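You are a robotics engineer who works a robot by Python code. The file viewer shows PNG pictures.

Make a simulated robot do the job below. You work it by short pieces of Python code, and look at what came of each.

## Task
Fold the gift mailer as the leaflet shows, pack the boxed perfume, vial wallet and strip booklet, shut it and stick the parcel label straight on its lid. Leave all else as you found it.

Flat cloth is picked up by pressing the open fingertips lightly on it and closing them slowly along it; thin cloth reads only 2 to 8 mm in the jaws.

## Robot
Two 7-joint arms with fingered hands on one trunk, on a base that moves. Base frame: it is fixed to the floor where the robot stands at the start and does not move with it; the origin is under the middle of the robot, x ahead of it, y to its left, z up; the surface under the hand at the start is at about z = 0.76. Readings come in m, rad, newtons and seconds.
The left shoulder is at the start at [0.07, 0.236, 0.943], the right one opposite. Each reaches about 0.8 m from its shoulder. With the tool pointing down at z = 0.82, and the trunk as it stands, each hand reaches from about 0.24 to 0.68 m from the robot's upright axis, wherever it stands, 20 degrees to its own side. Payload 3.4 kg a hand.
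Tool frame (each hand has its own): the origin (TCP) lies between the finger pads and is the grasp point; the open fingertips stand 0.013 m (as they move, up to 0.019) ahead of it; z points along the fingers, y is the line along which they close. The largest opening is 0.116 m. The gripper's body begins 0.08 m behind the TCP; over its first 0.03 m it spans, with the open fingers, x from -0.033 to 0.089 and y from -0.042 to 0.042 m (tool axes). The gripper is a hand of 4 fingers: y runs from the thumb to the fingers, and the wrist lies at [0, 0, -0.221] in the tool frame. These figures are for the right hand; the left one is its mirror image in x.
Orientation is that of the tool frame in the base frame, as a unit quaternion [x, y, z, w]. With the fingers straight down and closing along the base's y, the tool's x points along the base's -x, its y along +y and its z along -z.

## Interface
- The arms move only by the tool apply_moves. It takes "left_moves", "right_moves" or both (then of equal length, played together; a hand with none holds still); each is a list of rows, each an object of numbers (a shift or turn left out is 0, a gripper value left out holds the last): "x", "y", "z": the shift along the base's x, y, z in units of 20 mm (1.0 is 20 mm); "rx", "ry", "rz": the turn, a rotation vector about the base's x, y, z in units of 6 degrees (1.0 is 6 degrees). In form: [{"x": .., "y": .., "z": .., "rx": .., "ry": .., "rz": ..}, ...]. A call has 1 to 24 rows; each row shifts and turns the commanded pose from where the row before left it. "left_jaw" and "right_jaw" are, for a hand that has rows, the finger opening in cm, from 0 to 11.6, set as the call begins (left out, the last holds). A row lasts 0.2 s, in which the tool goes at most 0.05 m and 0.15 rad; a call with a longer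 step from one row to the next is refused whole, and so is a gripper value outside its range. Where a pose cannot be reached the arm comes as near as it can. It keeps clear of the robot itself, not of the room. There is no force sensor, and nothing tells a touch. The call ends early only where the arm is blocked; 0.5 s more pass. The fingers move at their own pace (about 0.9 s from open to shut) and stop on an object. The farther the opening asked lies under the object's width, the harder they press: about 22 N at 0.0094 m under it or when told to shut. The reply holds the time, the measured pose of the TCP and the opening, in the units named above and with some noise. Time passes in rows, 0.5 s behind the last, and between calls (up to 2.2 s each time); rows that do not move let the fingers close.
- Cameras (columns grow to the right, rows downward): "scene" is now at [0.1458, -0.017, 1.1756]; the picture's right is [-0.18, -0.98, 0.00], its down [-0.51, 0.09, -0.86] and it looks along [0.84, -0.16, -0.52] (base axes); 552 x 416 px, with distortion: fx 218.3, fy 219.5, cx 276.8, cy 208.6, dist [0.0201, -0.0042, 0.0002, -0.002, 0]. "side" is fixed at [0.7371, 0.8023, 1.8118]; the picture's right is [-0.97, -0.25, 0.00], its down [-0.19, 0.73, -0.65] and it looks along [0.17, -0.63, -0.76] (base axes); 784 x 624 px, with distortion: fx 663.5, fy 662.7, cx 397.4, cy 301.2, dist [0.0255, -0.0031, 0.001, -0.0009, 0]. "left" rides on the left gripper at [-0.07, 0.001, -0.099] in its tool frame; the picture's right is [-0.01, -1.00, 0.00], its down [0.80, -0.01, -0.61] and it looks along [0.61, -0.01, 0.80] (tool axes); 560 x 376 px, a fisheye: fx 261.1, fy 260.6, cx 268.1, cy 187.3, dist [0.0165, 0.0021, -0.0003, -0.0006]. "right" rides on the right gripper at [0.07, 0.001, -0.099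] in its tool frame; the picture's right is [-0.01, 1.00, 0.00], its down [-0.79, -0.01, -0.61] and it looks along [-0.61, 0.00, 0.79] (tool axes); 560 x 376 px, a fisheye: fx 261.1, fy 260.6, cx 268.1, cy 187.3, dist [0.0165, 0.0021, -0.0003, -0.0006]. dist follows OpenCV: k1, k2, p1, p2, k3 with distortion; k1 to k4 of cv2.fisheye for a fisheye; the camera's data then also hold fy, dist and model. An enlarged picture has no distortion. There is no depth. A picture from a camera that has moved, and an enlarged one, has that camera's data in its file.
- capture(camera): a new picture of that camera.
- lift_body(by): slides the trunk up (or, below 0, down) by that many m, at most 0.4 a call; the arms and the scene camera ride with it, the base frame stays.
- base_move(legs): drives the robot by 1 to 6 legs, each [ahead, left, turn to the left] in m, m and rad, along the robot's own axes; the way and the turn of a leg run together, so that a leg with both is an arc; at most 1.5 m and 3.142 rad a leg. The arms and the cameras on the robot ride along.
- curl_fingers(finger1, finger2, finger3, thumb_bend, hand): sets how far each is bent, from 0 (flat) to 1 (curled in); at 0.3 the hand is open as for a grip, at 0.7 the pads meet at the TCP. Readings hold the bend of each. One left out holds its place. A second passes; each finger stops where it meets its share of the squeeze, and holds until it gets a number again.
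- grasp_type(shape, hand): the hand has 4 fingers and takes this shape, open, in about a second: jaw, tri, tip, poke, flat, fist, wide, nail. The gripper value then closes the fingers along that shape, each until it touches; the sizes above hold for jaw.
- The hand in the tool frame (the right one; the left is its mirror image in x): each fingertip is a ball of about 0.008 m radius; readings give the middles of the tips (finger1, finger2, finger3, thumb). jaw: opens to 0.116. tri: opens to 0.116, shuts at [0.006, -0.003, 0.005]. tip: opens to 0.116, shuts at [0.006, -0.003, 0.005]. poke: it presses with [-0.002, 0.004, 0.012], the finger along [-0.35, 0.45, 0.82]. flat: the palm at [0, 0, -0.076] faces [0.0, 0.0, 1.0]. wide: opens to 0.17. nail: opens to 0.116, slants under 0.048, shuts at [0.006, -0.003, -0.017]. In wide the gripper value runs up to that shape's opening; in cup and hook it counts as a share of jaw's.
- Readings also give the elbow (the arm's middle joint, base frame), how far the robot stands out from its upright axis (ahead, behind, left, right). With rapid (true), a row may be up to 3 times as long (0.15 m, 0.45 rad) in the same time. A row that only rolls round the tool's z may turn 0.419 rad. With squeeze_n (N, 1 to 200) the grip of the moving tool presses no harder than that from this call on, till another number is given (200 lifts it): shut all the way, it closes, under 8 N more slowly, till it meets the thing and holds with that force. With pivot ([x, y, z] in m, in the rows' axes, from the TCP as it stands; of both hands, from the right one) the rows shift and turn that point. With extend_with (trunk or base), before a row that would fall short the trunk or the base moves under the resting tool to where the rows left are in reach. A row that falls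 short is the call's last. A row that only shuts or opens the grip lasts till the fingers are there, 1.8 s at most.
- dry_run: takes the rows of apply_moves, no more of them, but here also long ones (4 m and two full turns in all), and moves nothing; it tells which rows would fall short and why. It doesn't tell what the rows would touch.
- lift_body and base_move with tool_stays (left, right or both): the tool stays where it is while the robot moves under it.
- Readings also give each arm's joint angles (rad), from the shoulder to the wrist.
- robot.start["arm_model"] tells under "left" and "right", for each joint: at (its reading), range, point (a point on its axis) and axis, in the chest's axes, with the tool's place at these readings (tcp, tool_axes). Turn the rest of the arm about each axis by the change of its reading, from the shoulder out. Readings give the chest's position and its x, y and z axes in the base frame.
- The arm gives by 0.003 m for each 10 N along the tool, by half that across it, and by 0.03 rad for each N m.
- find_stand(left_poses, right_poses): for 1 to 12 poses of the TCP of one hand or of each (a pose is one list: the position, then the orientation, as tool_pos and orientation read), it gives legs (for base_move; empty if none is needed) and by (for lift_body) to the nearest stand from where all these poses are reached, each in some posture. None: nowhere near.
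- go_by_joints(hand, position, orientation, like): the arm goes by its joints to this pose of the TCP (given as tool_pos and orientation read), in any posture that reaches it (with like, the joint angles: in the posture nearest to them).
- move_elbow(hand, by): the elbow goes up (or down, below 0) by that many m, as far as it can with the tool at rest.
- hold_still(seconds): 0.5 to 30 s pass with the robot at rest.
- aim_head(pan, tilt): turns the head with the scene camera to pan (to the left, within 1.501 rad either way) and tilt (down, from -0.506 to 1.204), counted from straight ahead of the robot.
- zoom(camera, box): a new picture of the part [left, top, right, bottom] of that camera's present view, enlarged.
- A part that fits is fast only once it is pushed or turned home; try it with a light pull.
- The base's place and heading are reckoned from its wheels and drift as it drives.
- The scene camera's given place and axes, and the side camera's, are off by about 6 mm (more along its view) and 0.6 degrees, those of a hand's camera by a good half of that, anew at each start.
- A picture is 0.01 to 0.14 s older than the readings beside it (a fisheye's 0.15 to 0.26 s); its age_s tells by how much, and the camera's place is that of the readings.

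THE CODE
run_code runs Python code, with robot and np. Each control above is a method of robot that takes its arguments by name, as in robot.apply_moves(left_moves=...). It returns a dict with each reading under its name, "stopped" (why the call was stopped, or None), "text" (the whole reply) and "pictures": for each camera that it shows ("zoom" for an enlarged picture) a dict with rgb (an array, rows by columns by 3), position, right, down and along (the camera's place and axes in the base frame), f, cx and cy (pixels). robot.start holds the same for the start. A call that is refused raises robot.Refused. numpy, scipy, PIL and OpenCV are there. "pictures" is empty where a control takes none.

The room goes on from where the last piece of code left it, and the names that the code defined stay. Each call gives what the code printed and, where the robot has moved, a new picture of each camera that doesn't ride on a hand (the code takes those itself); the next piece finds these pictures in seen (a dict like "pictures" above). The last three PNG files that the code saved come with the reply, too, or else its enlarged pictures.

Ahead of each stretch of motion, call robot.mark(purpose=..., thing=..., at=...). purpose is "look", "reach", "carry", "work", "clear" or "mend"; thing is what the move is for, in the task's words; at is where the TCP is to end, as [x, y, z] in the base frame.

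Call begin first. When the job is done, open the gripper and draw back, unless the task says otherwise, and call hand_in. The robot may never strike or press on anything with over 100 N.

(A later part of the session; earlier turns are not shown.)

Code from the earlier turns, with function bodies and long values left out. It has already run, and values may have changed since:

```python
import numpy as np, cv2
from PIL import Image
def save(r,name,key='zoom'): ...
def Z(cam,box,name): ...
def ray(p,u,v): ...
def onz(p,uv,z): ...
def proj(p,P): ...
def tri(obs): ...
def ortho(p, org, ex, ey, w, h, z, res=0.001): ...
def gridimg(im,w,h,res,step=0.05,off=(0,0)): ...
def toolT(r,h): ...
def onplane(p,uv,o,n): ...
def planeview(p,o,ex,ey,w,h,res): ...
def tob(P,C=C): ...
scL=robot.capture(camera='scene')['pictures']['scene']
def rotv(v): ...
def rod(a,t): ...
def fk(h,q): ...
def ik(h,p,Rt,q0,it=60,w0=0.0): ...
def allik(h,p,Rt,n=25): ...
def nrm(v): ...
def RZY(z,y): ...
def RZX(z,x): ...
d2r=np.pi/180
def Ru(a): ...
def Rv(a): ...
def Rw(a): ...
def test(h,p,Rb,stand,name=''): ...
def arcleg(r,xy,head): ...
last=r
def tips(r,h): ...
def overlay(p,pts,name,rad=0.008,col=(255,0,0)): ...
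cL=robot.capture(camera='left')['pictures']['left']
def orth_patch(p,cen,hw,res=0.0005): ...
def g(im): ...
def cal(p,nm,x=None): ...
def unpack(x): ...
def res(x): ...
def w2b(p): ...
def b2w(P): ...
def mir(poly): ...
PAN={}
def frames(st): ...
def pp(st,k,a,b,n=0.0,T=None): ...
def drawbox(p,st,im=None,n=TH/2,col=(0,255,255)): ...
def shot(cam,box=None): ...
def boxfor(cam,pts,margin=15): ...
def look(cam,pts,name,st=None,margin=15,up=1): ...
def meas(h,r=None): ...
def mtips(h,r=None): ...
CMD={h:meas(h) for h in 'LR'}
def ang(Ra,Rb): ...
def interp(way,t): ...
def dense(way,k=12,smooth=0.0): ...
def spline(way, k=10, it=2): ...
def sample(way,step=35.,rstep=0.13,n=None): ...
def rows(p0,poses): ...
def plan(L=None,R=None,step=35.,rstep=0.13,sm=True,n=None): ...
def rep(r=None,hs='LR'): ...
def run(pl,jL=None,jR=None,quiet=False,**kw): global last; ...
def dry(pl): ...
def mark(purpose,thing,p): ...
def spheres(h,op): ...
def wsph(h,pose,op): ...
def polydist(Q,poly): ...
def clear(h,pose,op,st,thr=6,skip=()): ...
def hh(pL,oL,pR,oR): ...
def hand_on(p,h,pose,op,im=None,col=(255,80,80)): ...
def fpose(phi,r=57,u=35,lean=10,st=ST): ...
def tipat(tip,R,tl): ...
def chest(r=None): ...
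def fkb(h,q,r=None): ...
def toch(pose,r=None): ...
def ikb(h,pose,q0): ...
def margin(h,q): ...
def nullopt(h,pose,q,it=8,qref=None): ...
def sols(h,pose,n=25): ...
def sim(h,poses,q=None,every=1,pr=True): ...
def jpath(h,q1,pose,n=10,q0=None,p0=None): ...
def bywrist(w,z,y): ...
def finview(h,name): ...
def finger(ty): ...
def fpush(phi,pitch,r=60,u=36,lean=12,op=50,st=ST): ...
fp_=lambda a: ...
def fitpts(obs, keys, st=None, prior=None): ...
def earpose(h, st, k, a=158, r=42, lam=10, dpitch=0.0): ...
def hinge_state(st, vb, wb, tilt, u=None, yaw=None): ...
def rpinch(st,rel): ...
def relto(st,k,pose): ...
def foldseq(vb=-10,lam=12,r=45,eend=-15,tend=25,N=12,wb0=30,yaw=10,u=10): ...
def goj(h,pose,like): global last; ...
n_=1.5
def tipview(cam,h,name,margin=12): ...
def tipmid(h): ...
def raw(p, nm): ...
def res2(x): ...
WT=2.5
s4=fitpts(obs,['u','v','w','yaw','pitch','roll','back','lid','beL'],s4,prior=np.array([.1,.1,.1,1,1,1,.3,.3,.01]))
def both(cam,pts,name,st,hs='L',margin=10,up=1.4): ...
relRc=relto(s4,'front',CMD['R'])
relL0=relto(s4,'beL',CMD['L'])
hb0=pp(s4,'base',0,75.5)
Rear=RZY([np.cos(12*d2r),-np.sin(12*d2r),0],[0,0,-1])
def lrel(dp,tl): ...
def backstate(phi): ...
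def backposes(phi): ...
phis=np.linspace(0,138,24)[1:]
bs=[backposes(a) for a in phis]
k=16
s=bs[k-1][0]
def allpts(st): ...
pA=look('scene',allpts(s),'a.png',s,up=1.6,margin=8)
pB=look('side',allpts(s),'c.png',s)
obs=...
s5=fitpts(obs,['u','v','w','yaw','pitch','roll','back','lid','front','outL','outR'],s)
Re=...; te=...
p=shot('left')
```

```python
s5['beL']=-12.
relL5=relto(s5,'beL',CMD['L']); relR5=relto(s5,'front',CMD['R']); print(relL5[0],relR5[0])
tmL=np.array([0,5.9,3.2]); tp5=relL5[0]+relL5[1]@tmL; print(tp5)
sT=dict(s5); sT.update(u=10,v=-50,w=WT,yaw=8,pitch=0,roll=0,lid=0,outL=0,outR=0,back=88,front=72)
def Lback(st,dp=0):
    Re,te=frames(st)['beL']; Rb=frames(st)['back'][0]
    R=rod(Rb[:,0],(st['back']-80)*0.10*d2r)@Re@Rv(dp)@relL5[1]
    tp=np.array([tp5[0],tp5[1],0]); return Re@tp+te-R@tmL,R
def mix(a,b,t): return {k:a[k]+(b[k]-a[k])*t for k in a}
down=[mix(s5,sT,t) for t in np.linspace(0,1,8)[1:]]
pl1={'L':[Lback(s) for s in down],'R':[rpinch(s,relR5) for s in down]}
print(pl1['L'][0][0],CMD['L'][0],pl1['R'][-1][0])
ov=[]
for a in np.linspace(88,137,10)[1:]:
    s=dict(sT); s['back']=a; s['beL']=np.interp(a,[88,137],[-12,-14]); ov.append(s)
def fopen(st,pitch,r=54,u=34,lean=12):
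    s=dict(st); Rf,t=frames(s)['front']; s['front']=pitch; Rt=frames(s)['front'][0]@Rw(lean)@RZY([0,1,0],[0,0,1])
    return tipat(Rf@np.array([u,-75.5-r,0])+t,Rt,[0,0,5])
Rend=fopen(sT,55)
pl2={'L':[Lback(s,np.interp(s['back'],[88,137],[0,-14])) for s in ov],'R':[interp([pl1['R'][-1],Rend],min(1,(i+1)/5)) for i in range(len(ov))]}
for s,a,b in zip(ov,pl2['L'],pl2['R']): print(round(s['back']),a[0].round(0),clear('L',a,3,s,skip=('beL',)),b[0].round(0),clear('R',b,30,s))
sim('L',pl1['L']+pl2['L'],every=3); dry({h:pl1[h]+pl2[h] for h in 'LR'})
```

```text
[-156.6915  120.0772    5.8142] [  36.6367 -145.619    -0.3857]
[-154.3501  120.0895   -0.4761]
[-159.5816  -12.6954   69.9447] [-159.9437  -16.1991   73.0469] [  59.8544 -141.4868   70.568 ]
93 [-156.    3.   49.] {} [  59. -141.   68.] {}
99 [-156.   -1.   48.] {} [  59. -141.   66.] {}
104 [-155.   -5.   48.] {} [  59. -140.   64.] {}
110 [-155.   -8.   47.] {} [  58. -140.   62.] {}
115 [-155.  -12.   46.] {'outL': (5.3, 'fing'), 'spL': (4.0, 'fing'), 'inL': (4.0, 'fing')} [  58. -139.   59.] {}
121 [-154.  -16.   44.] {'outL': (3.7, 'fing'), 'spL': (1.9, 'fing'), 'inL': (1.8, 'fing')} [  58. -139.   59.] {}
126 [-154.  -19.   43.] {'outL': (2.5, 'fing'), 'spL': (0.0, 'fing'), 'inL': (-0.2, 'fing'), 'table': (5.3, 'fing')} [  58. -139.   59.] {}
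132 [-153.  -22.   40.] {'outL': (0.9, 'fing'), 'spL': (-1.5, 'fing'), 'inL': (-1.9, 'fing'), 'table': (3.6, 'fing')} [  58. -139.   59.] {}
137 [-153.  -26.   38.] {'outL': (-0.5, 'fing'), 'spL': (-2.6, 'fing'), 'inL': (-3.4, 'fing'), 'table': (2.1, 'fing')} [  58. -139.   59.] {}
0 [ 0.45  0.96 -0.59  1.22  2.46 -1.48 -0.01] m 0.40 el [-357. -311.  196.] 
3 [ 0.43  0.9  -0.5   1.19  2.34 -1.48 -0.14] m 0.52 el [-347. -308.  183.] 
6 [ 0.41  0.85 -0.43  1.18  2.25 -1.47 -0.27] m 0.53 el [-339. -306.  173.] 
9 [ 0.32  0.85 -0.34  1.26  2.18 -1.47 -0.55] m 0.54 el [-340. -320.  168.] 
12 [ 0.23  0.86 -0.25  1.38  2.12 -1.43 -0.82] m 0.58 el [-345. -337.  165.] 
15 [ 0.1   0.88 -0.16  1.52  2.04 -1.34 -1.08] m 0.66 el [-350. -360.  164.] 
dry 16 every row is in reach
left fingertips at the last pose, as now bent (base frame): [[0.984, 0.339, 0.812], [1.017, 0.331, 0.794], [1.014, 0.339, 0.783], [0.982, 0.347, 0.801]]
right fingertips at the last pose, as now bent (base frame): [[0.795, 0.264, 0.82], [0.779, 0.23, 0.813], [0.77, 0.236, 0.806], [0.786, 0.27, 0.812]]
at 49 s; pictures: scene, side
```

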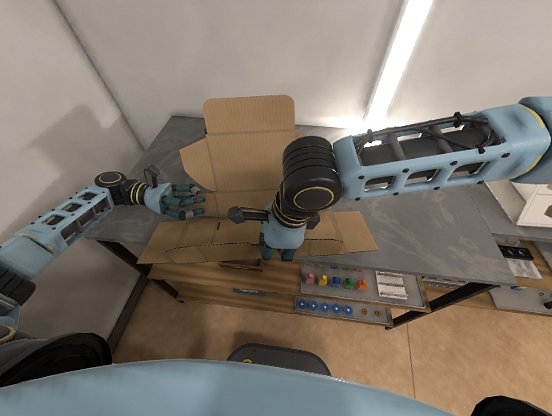

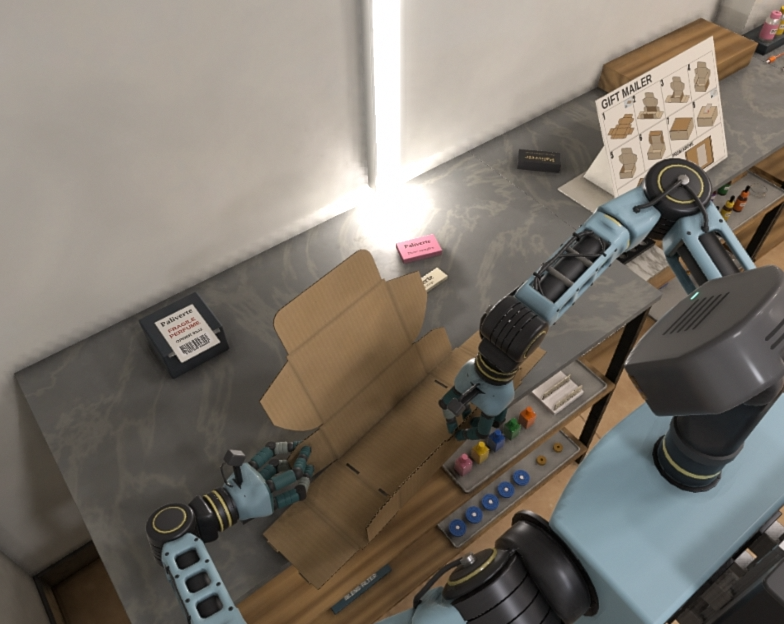

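```python
print('cabinet corner',b2w(tri([(scL,(306,188)),(cL,(331,231))])[0]),tri([(scL,(306,188)),(cL,(331,231))])[1])
mark('work','gift mailer: back wall',pl1['L'][-1][0])
run(pl1,squeeze_n=200); s=sT
print(last['left_fingertips'],last['right_fingertips'],last['left_width'])
pA=look('scene',allpts(s),'a.png',s,up=1.6,margin=8)
pB=look('side',allpts(s),'c.png',s)
Image.fromarray(np.vstack([drawbox(shot('left'),s),shot('right')['rgb']])).save('b.png')
```

```text
cabinet corner [-217.3883 -377.9516  103.9028] [0.0164, 0.0164]
L pos [-156.3    5.4   47.6] err [ 0.3 -1.8 -0.8] rot [-0.3 -0.4  0.2] w 0.0004 q [ 0.46  0.94 -0.61  1.2   2.4  -1.4  -0.33] el [-350. -308.  190.]
R pos [  57.  -141.7   70.6] err [-2.8 -0.2  0. ] rot [-0.1 -0.2  0. ] w 0.0 q [ 1.86  0.29 -2.05  2.34  0.91 -1.05  2.08] el [ 386. -145.  404.]
[[-0.0194, 0.0133, 0.004], [0.0193, 0.0121, 0.0032], [0.0193, -0.0022, 0.0022], [-0.0192, 0.0007, 0.0031]] [[0.0187, 0.0077, 0.0035], [-0.0191, 0.007, 0.0039], [-0.0188, -0.0062, 0.0032], [0.0191, -0.0041, 0.005]] 0.0004
at 51 s; pictures: scene, side, a.png, c.png, b.png
```

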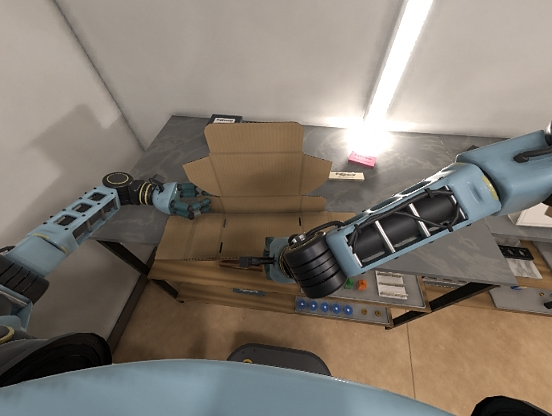

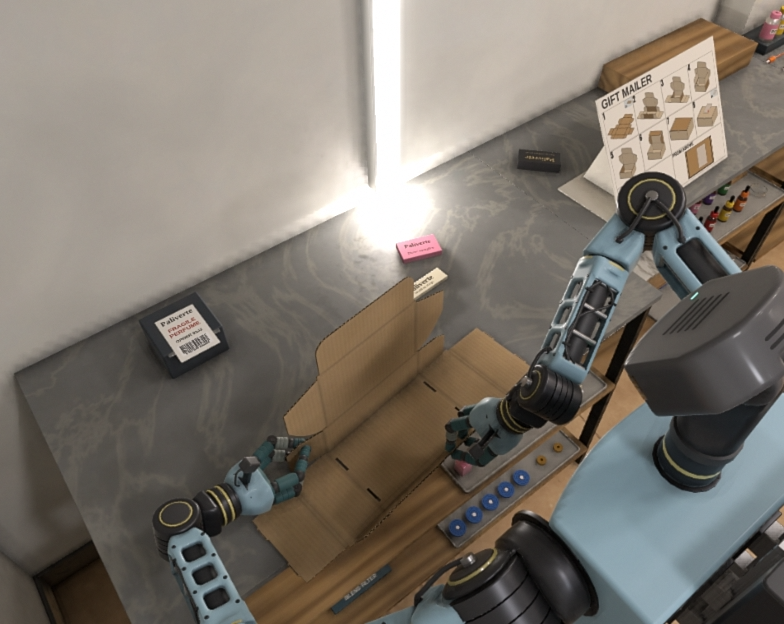

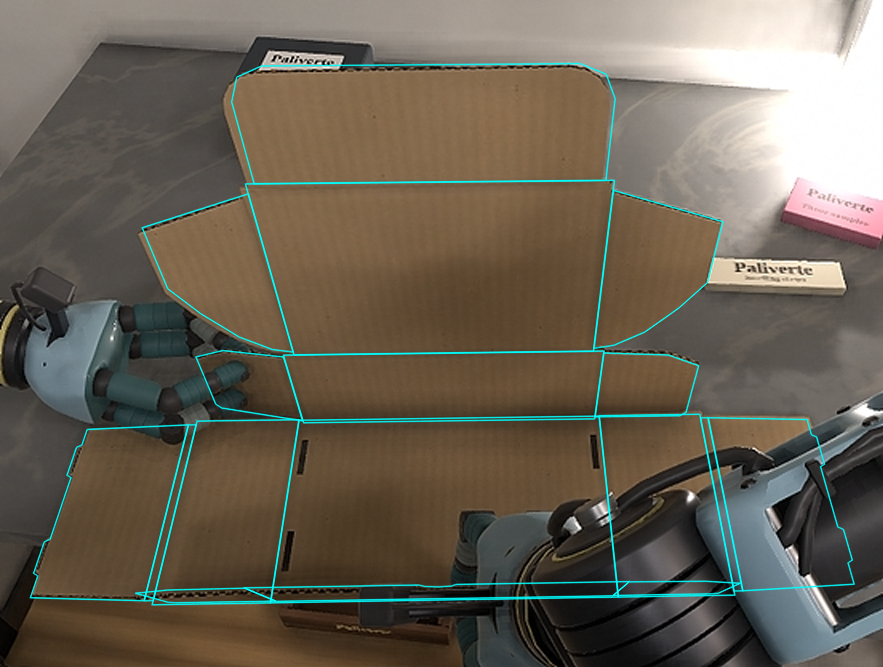

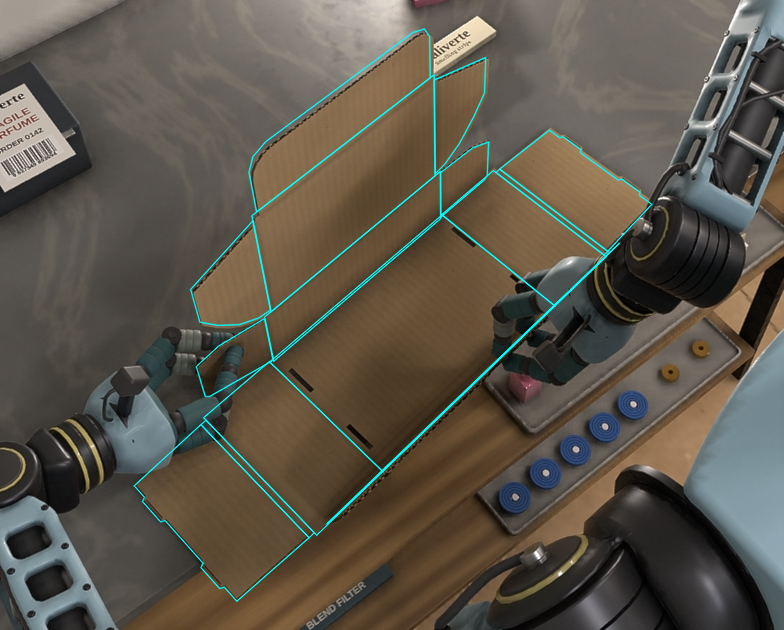

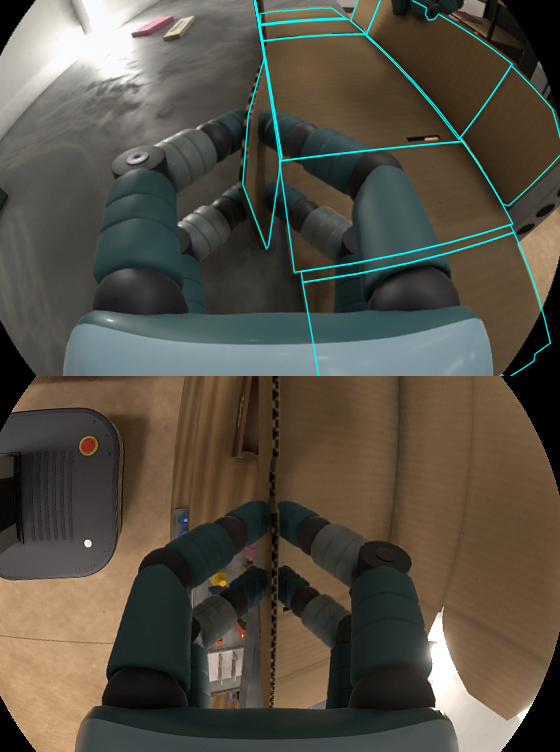

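```python
pl2={'L':[Lback(s,np.interp(s['back'],[88,137],[0,-18])) for s in ov],'R':pl2['R']}
mark('work','gift mailer: back wall',pl2['L'][-1][0])
run(pl2,jR=3.0); s=ov[-1]
print(last['left_fingertips'],last['left_width'],last['clock'])
pA=look('scene',allpts(s),'a.png',s,up=1.6,margin=8)
pB=look('side',allpts(s),'c.png',s)
Image.fromarray(np.vstack([drawbox(shot('left'),s),drawbox(shot('right'),s)])).save('b.png')
```

```text
L pos [-154.1  -25.7   42.8] err [-0.6 -0.3  4.4] rot [-1.  -0.8  0.2] w 0.0003 q [ 0.25  1.07 -0.45  1.52  2.22 -1.24 -1.13] el [-373. -345.  206.]
R pos [  55.6 -141.6   60.4] err [-2.4 -2.4  1. ] rot [0.2 0.  0.1] w 0.0314 q [ 1.81  0.18 -2.1   2.35  0.7  -1.22  2.23] el [ 359. -139.  388.]
[[-0.0185, 0.0143, 0.0045], [0.0192, 0.0092, 0.0033], [0.0189, -0.0042, 0.0018], [-0.0194, 0.002, 0.0032]] 0.0003 53.1
at 53 s; pictures: scene, side, a.png, c.png, b.png
```

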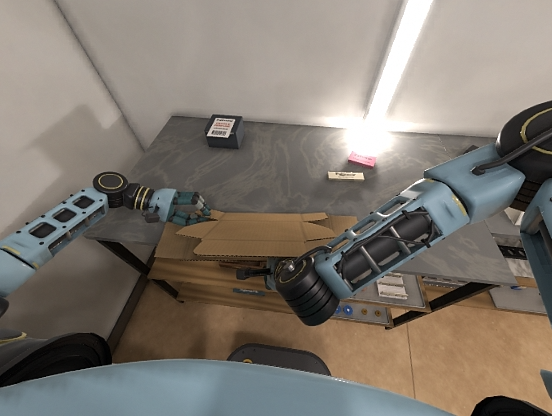

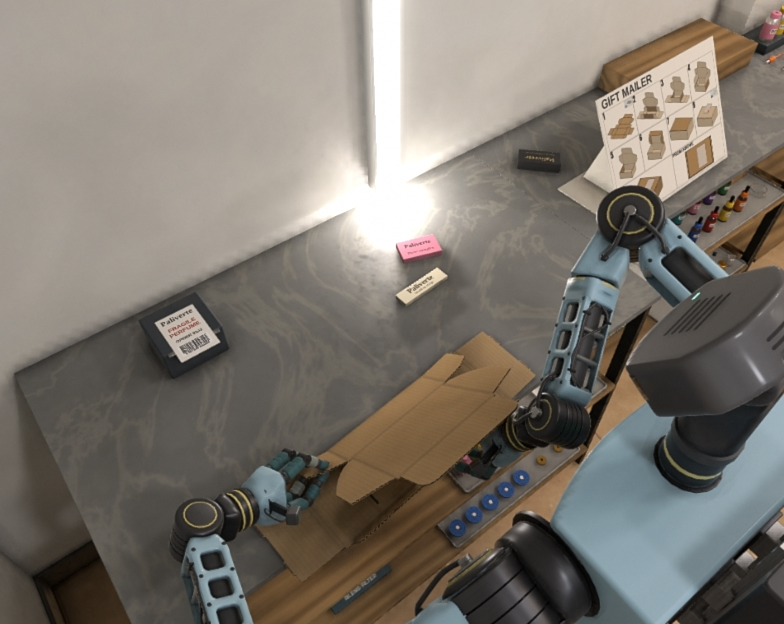

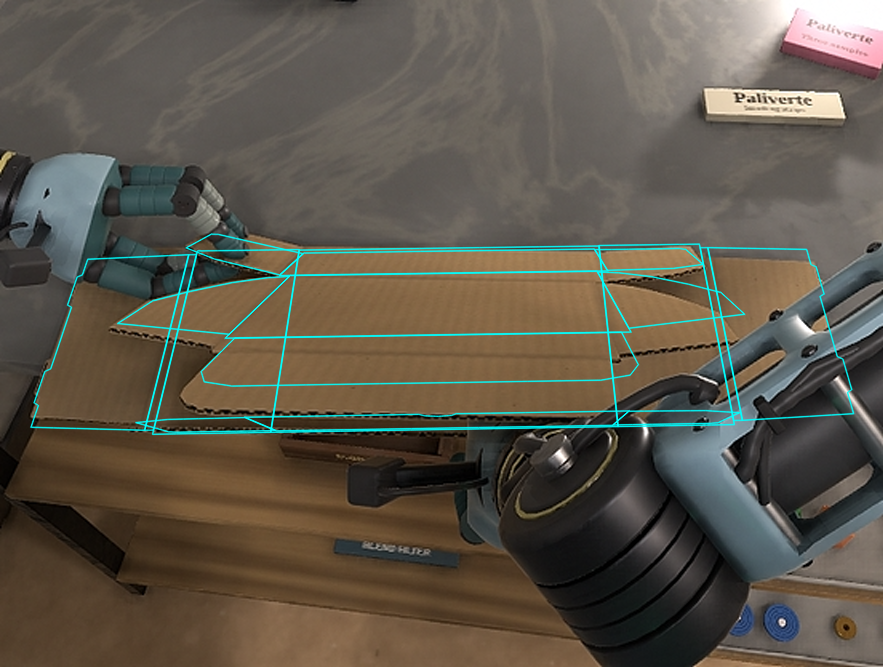

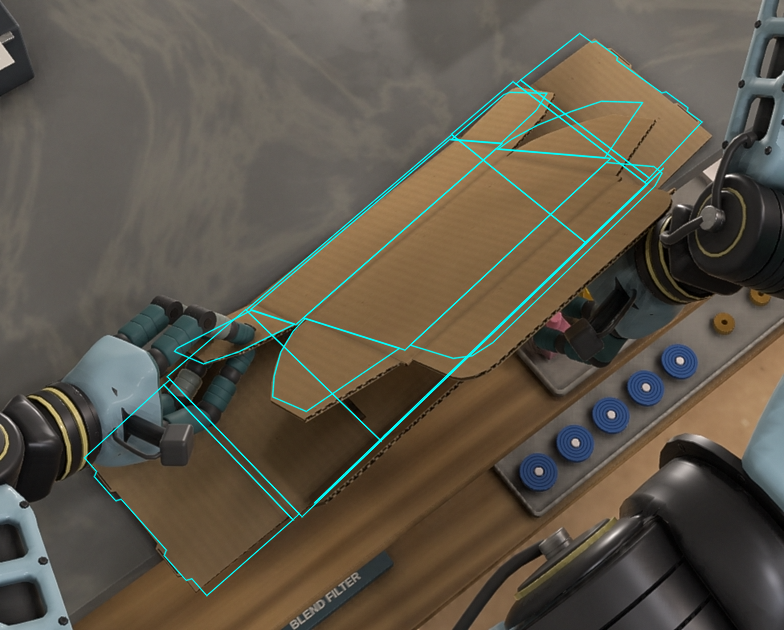

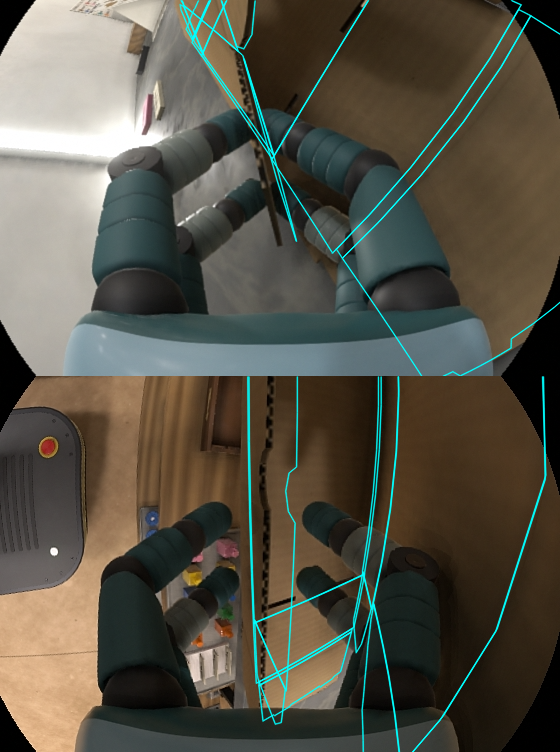

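```python
obs=[(pA,(213,345),'lid',-106,300,-1.5),(pA,(617,356),'lid',106,300,-1.5),(pA,(109,328),'wL',-175,269,-1.5),(pA,(737,339),'wR',175,269,-1.5),(pA,(34,419),'inL',-279,-69,n_),(pA,(812,262),'inR',279,69.5,n_),(pA,(702,268),'beR',184,137,-1.5),
(pB,(411,361),'lid',-106,300,-1.5),(pB,(306,420),'wL',-175,269,-1.5),(pB,(657,119),'wR',175,269,-1.5),(pB,(200,592),'inL',-279,-69,n_),(pB,(711,134),'inR',279,-69,n_),(pB,(589,38),'inR',279,69.5,n_),(pB,(553,94),'beR',184,137,-1.5)]
s6=fitpts(obs,['u','v','w','yaw','pitch','roll','back','lid'],s,prior=np.array([.01,.01,.3,.01,.3,.3,.01,.1]))
cr=shot('right'); 
s6=fitpts([(cr,(269,451-376),'front',11,-152.5,0),(cr,(265,503-376),'front',11,-152.5,0)][1:],['front'],s6)
Image.fromarray(drawbox(pA,s6)).save('a.png'); Image.fromarray(drawbox(pB,s6)).save('b.png'); Image.fromarray(drawbox(cr,s6)).save('c.png')
```

```text
{'u': 9.0, 'v': -53.4, 'w': 2.8, 'yaw': 6.0, 'pitch': 2.9, 'roll': -0.0, 'back': 135.0, 'lid': 3.7} res [ 1.   3.5  3.1  0.9  0.6  0.1  2.2 -0.9 -2.6  0.8  0.4 -1.8  2.3  0.7 -3.3  1.3 -1.4 -1.1 -2.9 -1.4 -2.3  1.4 -0.9  0.8  1.9 -0.1  0.8  0.7]
{'front': 70.9} res [0.1 2.8]
at 53 s; pictures: a.png, b.png, c.png
```

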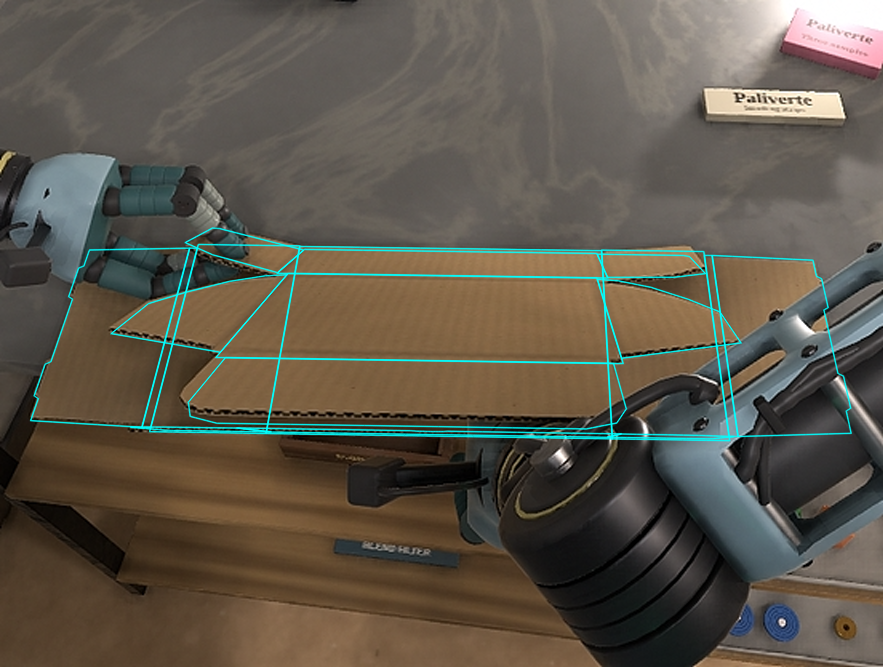

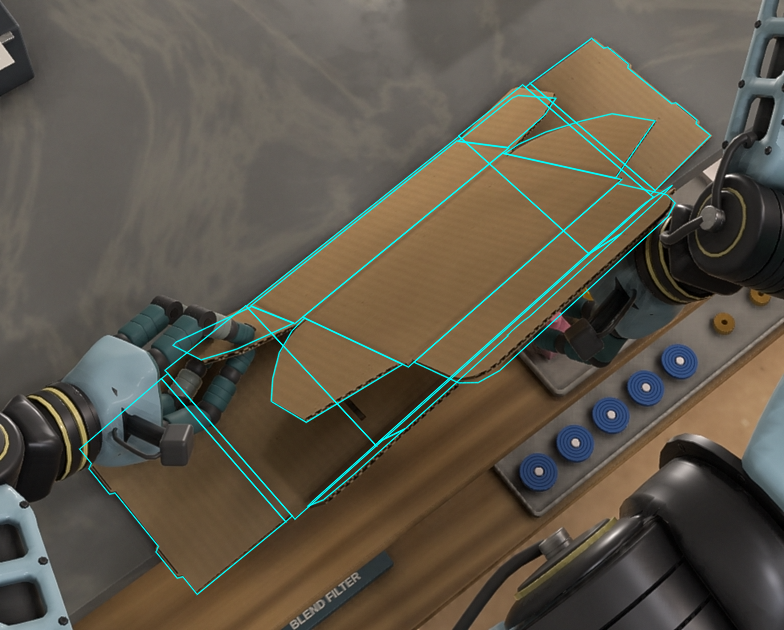

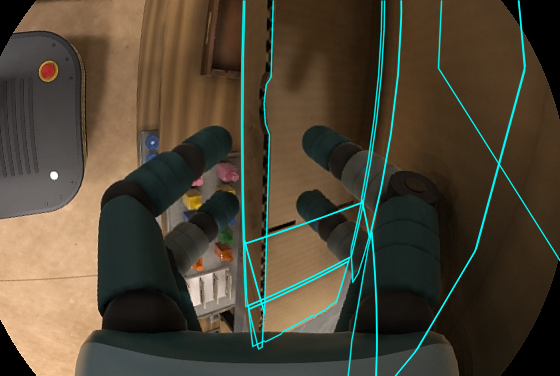

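```python
mark('work','gift mailer: back wall',CMD['L'][0])
last=robot.hold_still(seconds=4.0)
sU=dict(sT); sU.update(u=9.5,v=-51.5,yaw=7,front=71)
bk=[]
for a in np.linspace(137,78,9)[1:]:
    s=dict(sU); s['back']=a; s['beL']=np.interp(a,[78,100,137],[-3,-10,-14]); bk.append(s)
Rp=fopen(sU,71,r=52)
pl3={'L':[Lback(s,np.interp(s['back'],[88,137],[0,-18])) for s in bk],'R':[interp([CMD['R'],Rp],max(0,(i-2)/5)) for i in range(len(bk))]}
for s,a,b in zip(bk,pl3['L'],pl3['R']): print(round(s['back']),a[0].round(0),clear('L',a,3,s,skip=('beL',)),b[0].round(0),clear('R',b,30,s))
mark('work','gift mailer: back wall',pl3['L'][-1][0])
run(pl3); s=bk[-1]
print(last['left_fingertips'],last['left_width'],last['clock'])
pA=look('scene',allpts(s),'a.png',s,up=1.6,margin=8)
pB=look('side',allpts(s),'c.png',s)
Image.fromarray(np.vstack([drawbox(shot('left'),s),drawbox(shot('right'),s)])).save('b.png')
```

```text
130 [-154.  -20.   41.] {'outL': (2.8, 'fing'), 'spL': (1.0, 'fing'), 'inL': (0.3, 'fing'), 'table': (5.8, 'fing')} [  58. -139.   59.] {}
122 [-154.  -16.   44.] {'outL': (4.2, 'fing'), 'spL': (2.0, 'fing'), 'inL': (1.8, 'fing')} [  58. -139.   59.] {}
115 [-155.  -11.   46.] {'outL': (5.5, 'fing'), 'spL': (4.0, 'fing'), 'inL': (4.0, 'fing')} [  58. -139.   59.] {}
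108 [-155.   -7.   47.] {} [  57. -139.   59.] {}
100 [-155.   -2.   48.] {} [  57. -140.   59.] {}
93 [-156.    2.   48.] {} [  57. -140.   58.] {}
85 [-156.    6.   49.] {} [  56. -140.   58.] {}
78 [-156.   10.   48.] {} [  56. -141.   58.] {}
Traceback (most recent call last):
  File "code58", line 12, in <module>
    run(pl3); s=bk[-1]
    ~~~^^^^^
  File "code21", line 63, in run
    last=robot.apply_moves(**a)
Refused: row 2 steps farther than a row can; nothing moved
at 57 s; pictures: scene, side
```

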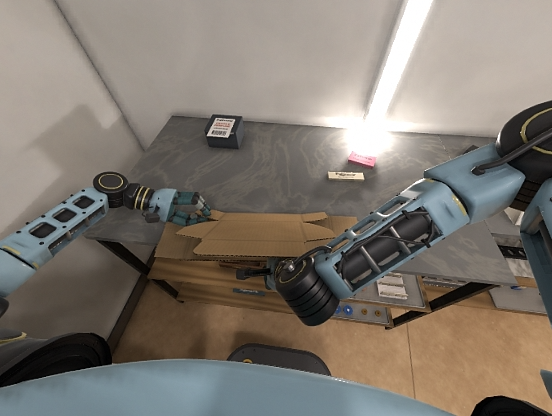

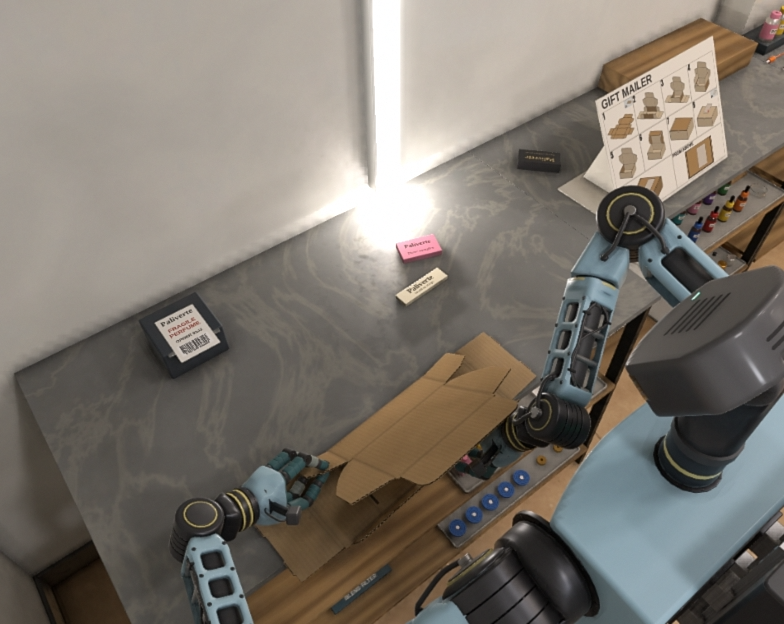

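```python
def resamp(pl,step=40.,rstep=0.135):
    hs=list(pl); W={h:[CMD[h]]+list(pl[h]) for h in hs}; n=len(W[hs[0]]); c=[0.]
    for i in range(n-1):
        c.append(c[-1]+max([max(np.linalg.norm(W[h][i+1][0]-W[h][i][0])/step,np.linalg.norm(ang(W[h][i][1],W[h][i+1][1]))/rstep) for h in hs]+[1e-6]))
    N=max(1,int(np.ceil(c[-1]-1e-6)))
    return {h:[interp(W[h],np.interp(c[-1]*j/N,c,np.linspace(0,1,n))) for j in range(1,N+1)] for h in hs}
run(resamp(pl3)); s=bk[-1]
mark('reach','gift mailer: front wall',CMD['R'][0])
run({'L':[CMD['L']],'R':[CMD['R']]},jL=5.5,jR=0)
print(last['right_fingertips'],last['clock'])
pA=look('scene',allpts(s),'a.png',s,up=1.6,margin=8)
pB=look('side',allpts(s),'c.png',s)
Image.fromarray(np.vstack([drawbox(shot('left'),s),drawbox(shot('right'),s)])).save('b.png')
```

```text
L pos [-155.1    9.5   48.3] err [ 1.1 -0.1 -0.2] rot [ 0.  -0.3 -0.2] w 0.0003 q [ 0.41  1.   -0.6   1.3   2.44 -1.27 -0.1 ] el [-363. -316.  197.]
R pos [  54.2 -141.9   58. ] err [-1.6 -1.4  0.2] rot [ 0.3 -0.   0.2] w 0.0314 q [ 1.84  0.26 -2.01  2.23  1.12 -1.02  1.96] el [ 378. -145.  397.]
L pos [-155.7    9.9   48.5] err [0.5 0.3 0. ] rot [ 0.1  0.  -0.1] w 0.0542 q [ 0.41  1.   -0.61  1.31  2.44 -1.26 -0.1 ] el [-363. -316.  197.]
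R pos [  54.2 -141.6   57.8] err [-1.5 -1.1  0. ] rot [ 0.4 -0.1  0.2] w 0.0 q [ 1.84  0.26 -2.01  2.23  1.12 -1.02  1.96] el [ 378. -145.  397.]
[[0.0189, 0.0082, 0.0041], [-0.0192, 0.0055, 0.0033], [-0.0192, -0.0078, 0.0044], [0.0189, -0.0048, 0.0041]] 61.7
at 62 s; pictures: scene, side, a.png, c.png, b.png
```

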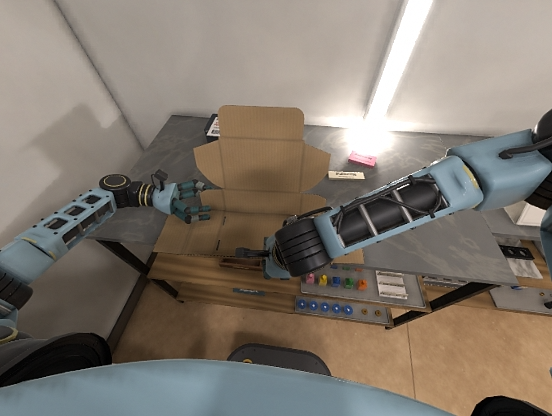

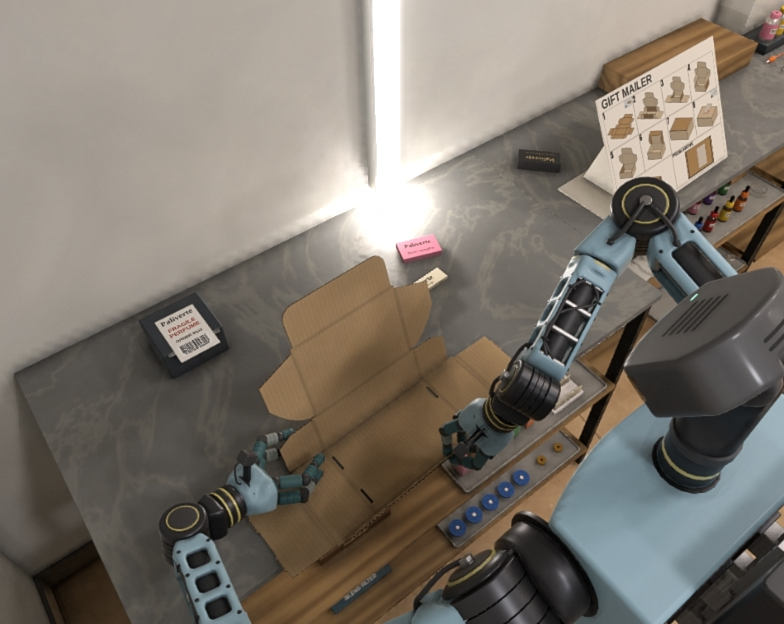

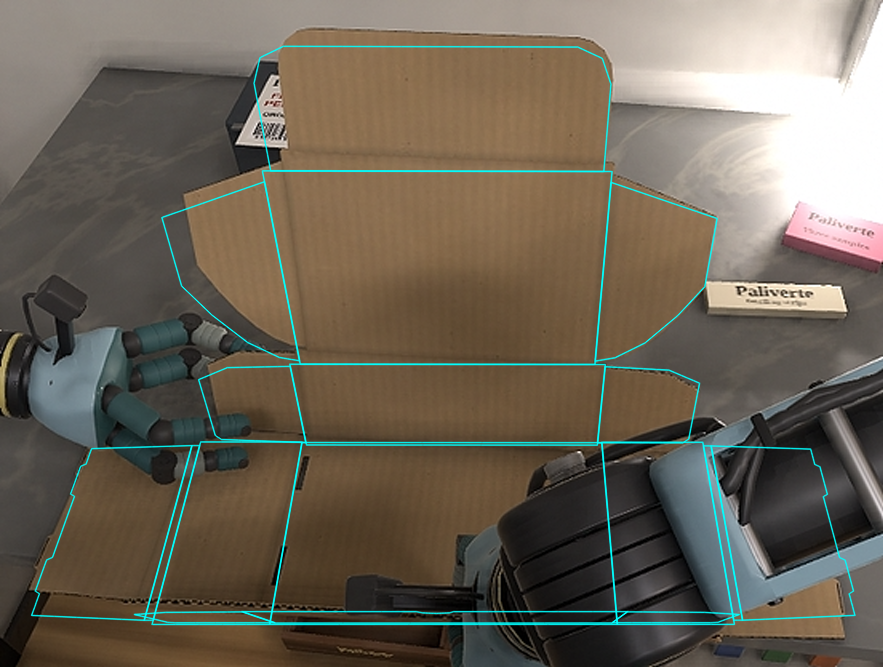

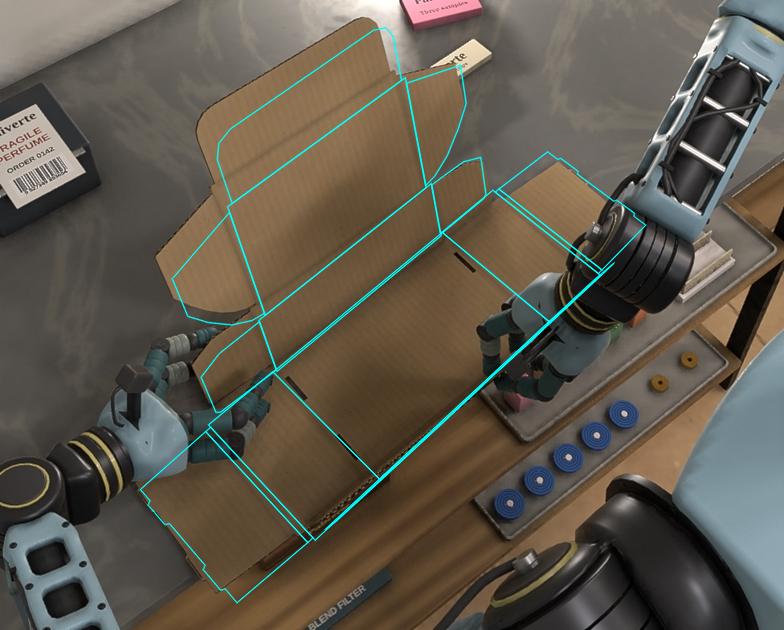

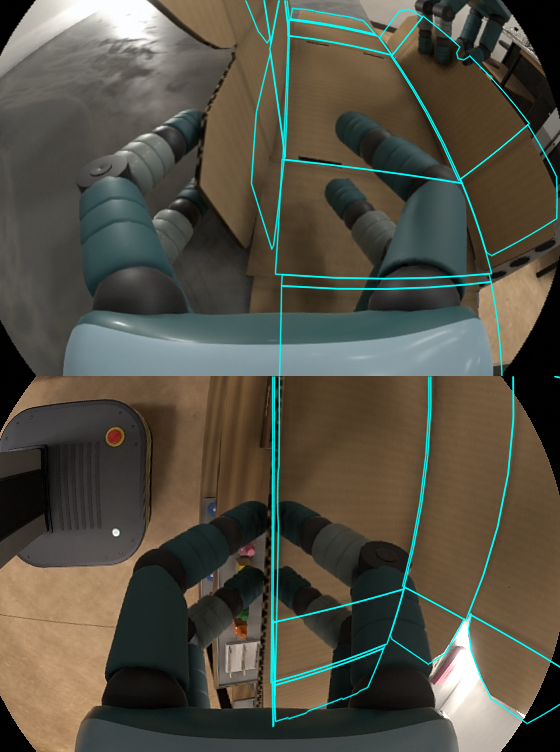

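```python
obs=[(pA,(281,151),'lid',-106,300,n_),(pA,(614,163),'lid',106,300,n_),(pA,(184,195),'wL',-175,269,n_),(pA,(197,264),'wL',-175,219,n_),(pA,(717,216),'wR',175,269,n_),(pA,(302,473),'base',-110.5,40.5,n_),(pA,(28,590),'inL',-279,-69,n_),(pA,(846,639),'inR',279,-69,n_),(pA,(213,365),'beL',-184,137,n_),(pA,(700,383),'beR',184,137,n_),
(pB,(210,186),'lid',-106,300,n_),(pB,(154,258),'wL',-175,269,n_),(pB,(171,306),'wL',-175,219,n_),(pB,(463,66),'wR',175,269,n_),(pB,(297,388),'base',-110.5,40.5,n_),(pB,(464,262),'base',110.5,40.5,n_),(pB,(220,593),'inL',-279,-69,n_),(pB,(555,164),'inR',279,69.5,n_),(pB,(192,364),'beL',-184,137,n_),(pB,(216,412),'beL',-183,79,n_)]
s7=fitpts(obs,['u','v','w','yaw','pitch','roll','back','lid','beL'],s,prior=np.array([.01,.01,.3,.01,.3,.3,.01,.1,.01]))
for f in (69,71,73):
    s7['front']=f; Re,te=frames(s7)['front']; print(f,((mtips('R')-te)@Re).round(1).tolist())
s7['front']=71
Re,te=frames(s7)['beL']; print(((mtips('L')-te)@Re).round(1).tolist())
Image.fromarray(drawbox(pA,s7)).save('a.png'); p=shot('left',[130,20,400,290]); Image.fromarray(drawbox(p,s7)).save('b.png')
Z('side',[590,30,730,230],'c.png')
```

```text
{'u': 5.3, 'v': -52.1, 'w': 1.7, 'yaw': 3.6, 'pitch': -0.6, 'roll': 0.1, 'back': 67.6, 'lid': 8.2, 'beL': 2.5} res [-0.9  1.7  0.9  2.5 -0.9  0.6  0.9  0.4  0.6  1.4  0.6  0.2 -0.3  1.3  0.7 -0.4 -5.   0.3 -0.3  3.   2.2  3.3  1.6  0.2  1.2 -7.4 -7.3 -2.9 -1.2  0.2  0.7
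 -0.7 -2.7  1.   3.4 -3.   0.2  1.6 -1.8 -3.1]
69 [[23.4, -132.0, 9.9], [60.8, -124.2, 9.3], [61.3, -123.4, -4.0], [24.2, -132.2, -3.1]]
71 [[23.4, -132.3, 7.9], [60.8, -124.5, 7.6], [61.3, -123.2, -5.7], [24.2, -132.1, -5.1]]
73 [[23.4, -132.6, 5.9], [60.8, -124.8, 5.9], [61.3, -123.0, -7.3], [24.2, -131.9, -7.0]]
[[-150.4, 144.3, -9.5], [-160.8, 110.4, -21.1], [-155.1, 86.3, 45.1], [-145.6, 120.8, 56.3]]
at 62 s; pictures: a.png, b.png, c.png
```

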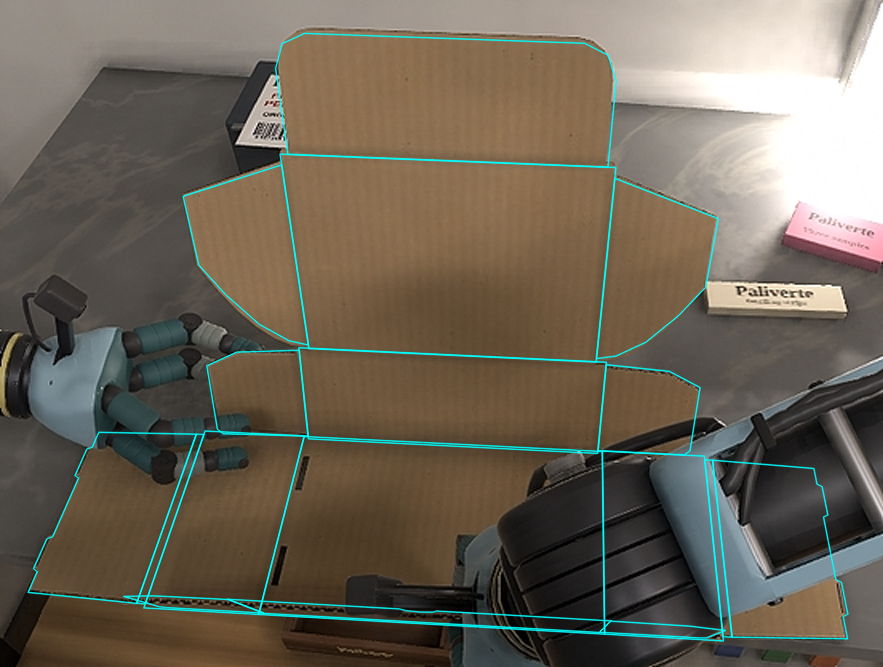

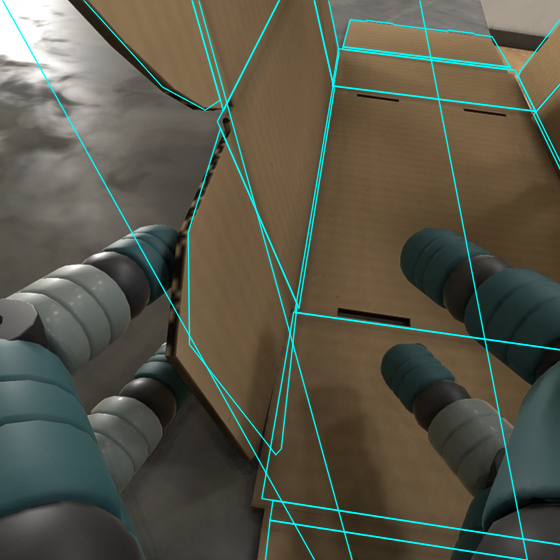

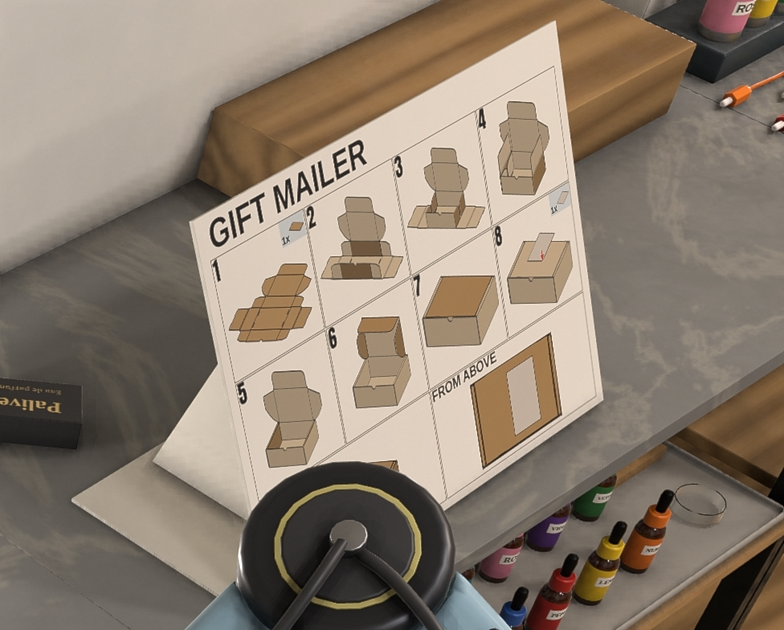

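```python
pz=Z('side',[672,130,728,186],'a.png')
Z('side',[680,55,730,135],'b.png')
```

```text
at 62 s; pictures: a.png, b.png
```

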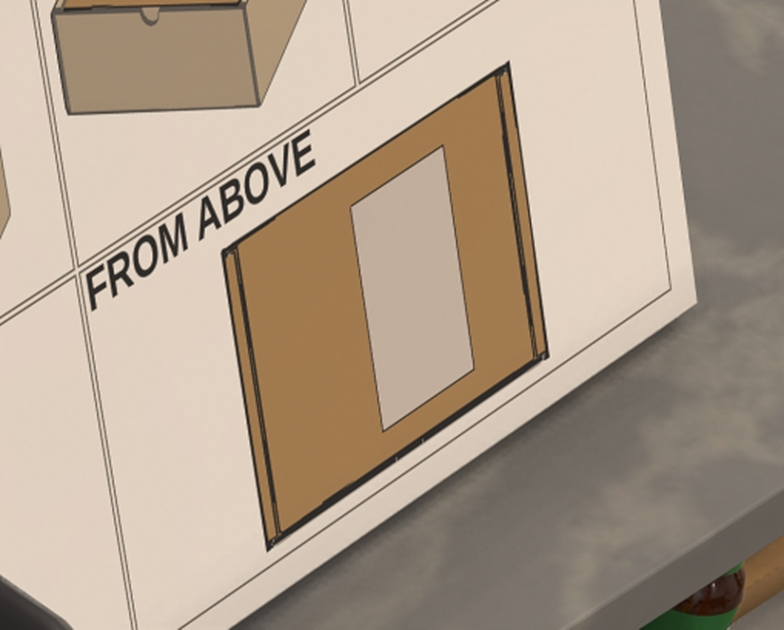

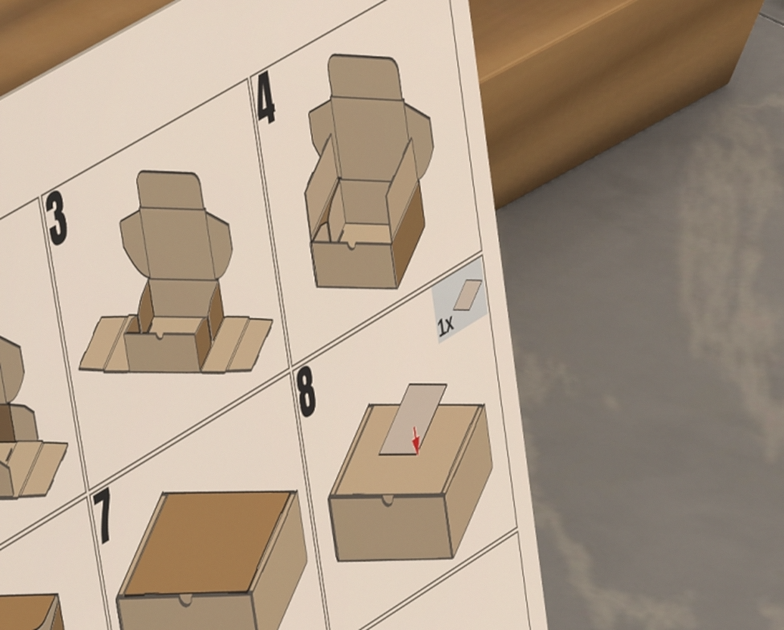

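```python
Hm=cv2.getPerspectiveTransform(np.float32([(222,251),(510,62),(549,357),(268,550)]),np.float32([(-118,77),(118,77),(118,-77),(-118,-77)]))
print('label',cv2.perspectiveTransform(np.float32([[(351,207),(443,145),(474,369),(383,432)]]),Hm).round(0))
s7['w']=WT; s7['pitch']=0; s7['roll']=0; s7['lid']=7
relR7=relto(s7,'front',CMD['R'])
sQ=dict(s7); sQ.update(u=12,v=-64,yaw=-0.5,back=67,beL=0)
def earpush(h,st,k,eps,a=52,r=37,lam=14,eta=0,op=55,wall=None):
    # hand comes from the side, camera up; the pair on the ear's outer face pushes
    s=dict(st); s[k]=eps; par=PAN[k][0]
    if wall is not None: s[par]=wall
    sg=-1 if k[-1]=='L' else 1; fr=1 if par=='back' else -1
    T=frames(s); Re,t=T[k]; Rp=T[par][0]
    z=np.array([-sg*np.cos(lam*d2r),-fr*np.sin(lam*d2r),0]); cam=np.array([0,fr,0.])
    R=RZX(z,cam*(1 if h=='R' else -1)); R=Rp@rod(np.array([0,-sg,0.]),eta*d2r)@R
    sy=np.sign(-(R[:,1]@Rp[:,2]))
    return tipat(Re@np.array([sg*(113.5+a),fr*(75.5+r),-9.5])+t,R,[0,sy*(op/2+8),5])
es=[0,15,30,45,60,75,90,105,120,132,141]
wl=lambda e: np.interp(e,[0,45,90,141],[68,72,68,61])
sqs=[mix(s7,sQ,min(1,i/2)) for i in range(len(es))]
wayL=[earpush('L',s,'beL',e,eta=np.interp(e,[0,141],[0,15]),wall=wl(e)) for s,e in zip(sqs,es)]
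wayR=[rpinch(s,relR7) for s in sqs]
print(CMD['L'][0],(ang(CMD['L'][1],wayL[0][1])/d2r).round(0))
for s,e,a,b in zip(sqs,es,wayL,wayR):
    s=dict(s); s['beL']=e; s['back']=wl(e); print(e,a[0].round(0),clear('L',a,55,s),hh(a,55,b,3))
pl=resamp({'L':wayL[1:],'R':wayR[1:]},step=14); sim('L',pl['L'],every=4); dry(pl)
```

```text
label [[[-18.  58.]
  [ 58.  59.]
  [ 58. -58.]
  [-19. -58.]]]
[-156.1434    9.6079   48.4602] [-18.  -4.  -7.]
0 [-169.    3.   49.] {'beL': (0.0, 'tip')} (203.5, 'tip', 'fing')
15 [-163.  -11.   54.] {'beL': (-1.1, 'tip')} (195.3, 'tip', 'fing')
30 [-154.  -25.   58.] {'beL': (-2.1, 'tip')} (184.7, 'tip', 'fing')
45 [-147.  -38.   61.] {'beL': (-3.0, 'tip')} (172.0, 'tip', 'fing')
60 [-136.  -46.   65.] {'beL': (-3.7, 'tip')} (158.6, 'tip', 'fing')
75 [-124.  -52.   69.] {'beL': (-4.2, 'tip')} (144.1, 'tip', 'fing')
90 [-110.  -55.   72.] {'beL': (-4.5, 'tip')} (129.3, 'tip', 'fing')
105 [-95. -53.  75.] {'beL': (-4.6, 'tip')} (116.0, 'tip', 'fing')
120 [-80. -48.  76.] {'beL': (-4.4, 'tip')} (105.4, 'tip', 'fing')
132 [-70. -41.  75.] {'beL': (-4.1, 'tip')} (99.9, 'tip', 'fing')
141 [-62. -35.  74.] {'beL': (-3.7, 'tip')} (96.8, 'tip', 'fing')
0 [ 0.46  0.97 -0.61  1.23  2.41 -1.39 -0.  ] m 0.45 el [-357. -310.  193.] 
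4 [ 0.32  1.01 -0.51  1.39  2.4  -1.42  0.15] m 0.46 el [-367. -333.  194.] 
8 [ 0.14  1.05 -0.39  1.69  2.33 -1.18  0.4 ] m 0.53 el [-374. -359.  195.] 
11 [ 0.21  0.97 -0.43  1.74  2.18 -1.1   0.64] m 0.68 el [-361. -346.  179.] 
dry 12 every row is in reach
left fingertips at the last pose, as now bent (base frame): [[0.967, 0.254, 0.827], [0.957, 0.273, 0.796], [0.899, 0.297, 0.829], [0.908, 0.278, 0.86]]
right fingertips at the last pose, as now bent (base frame): [[0.785, 0.274, 0.817], [0.763, 0.243, 0.809], [0.754, 0.251, 0.804], [0.775, 0.281, 0.812]]
at 62 s; pictures: scene, side
```

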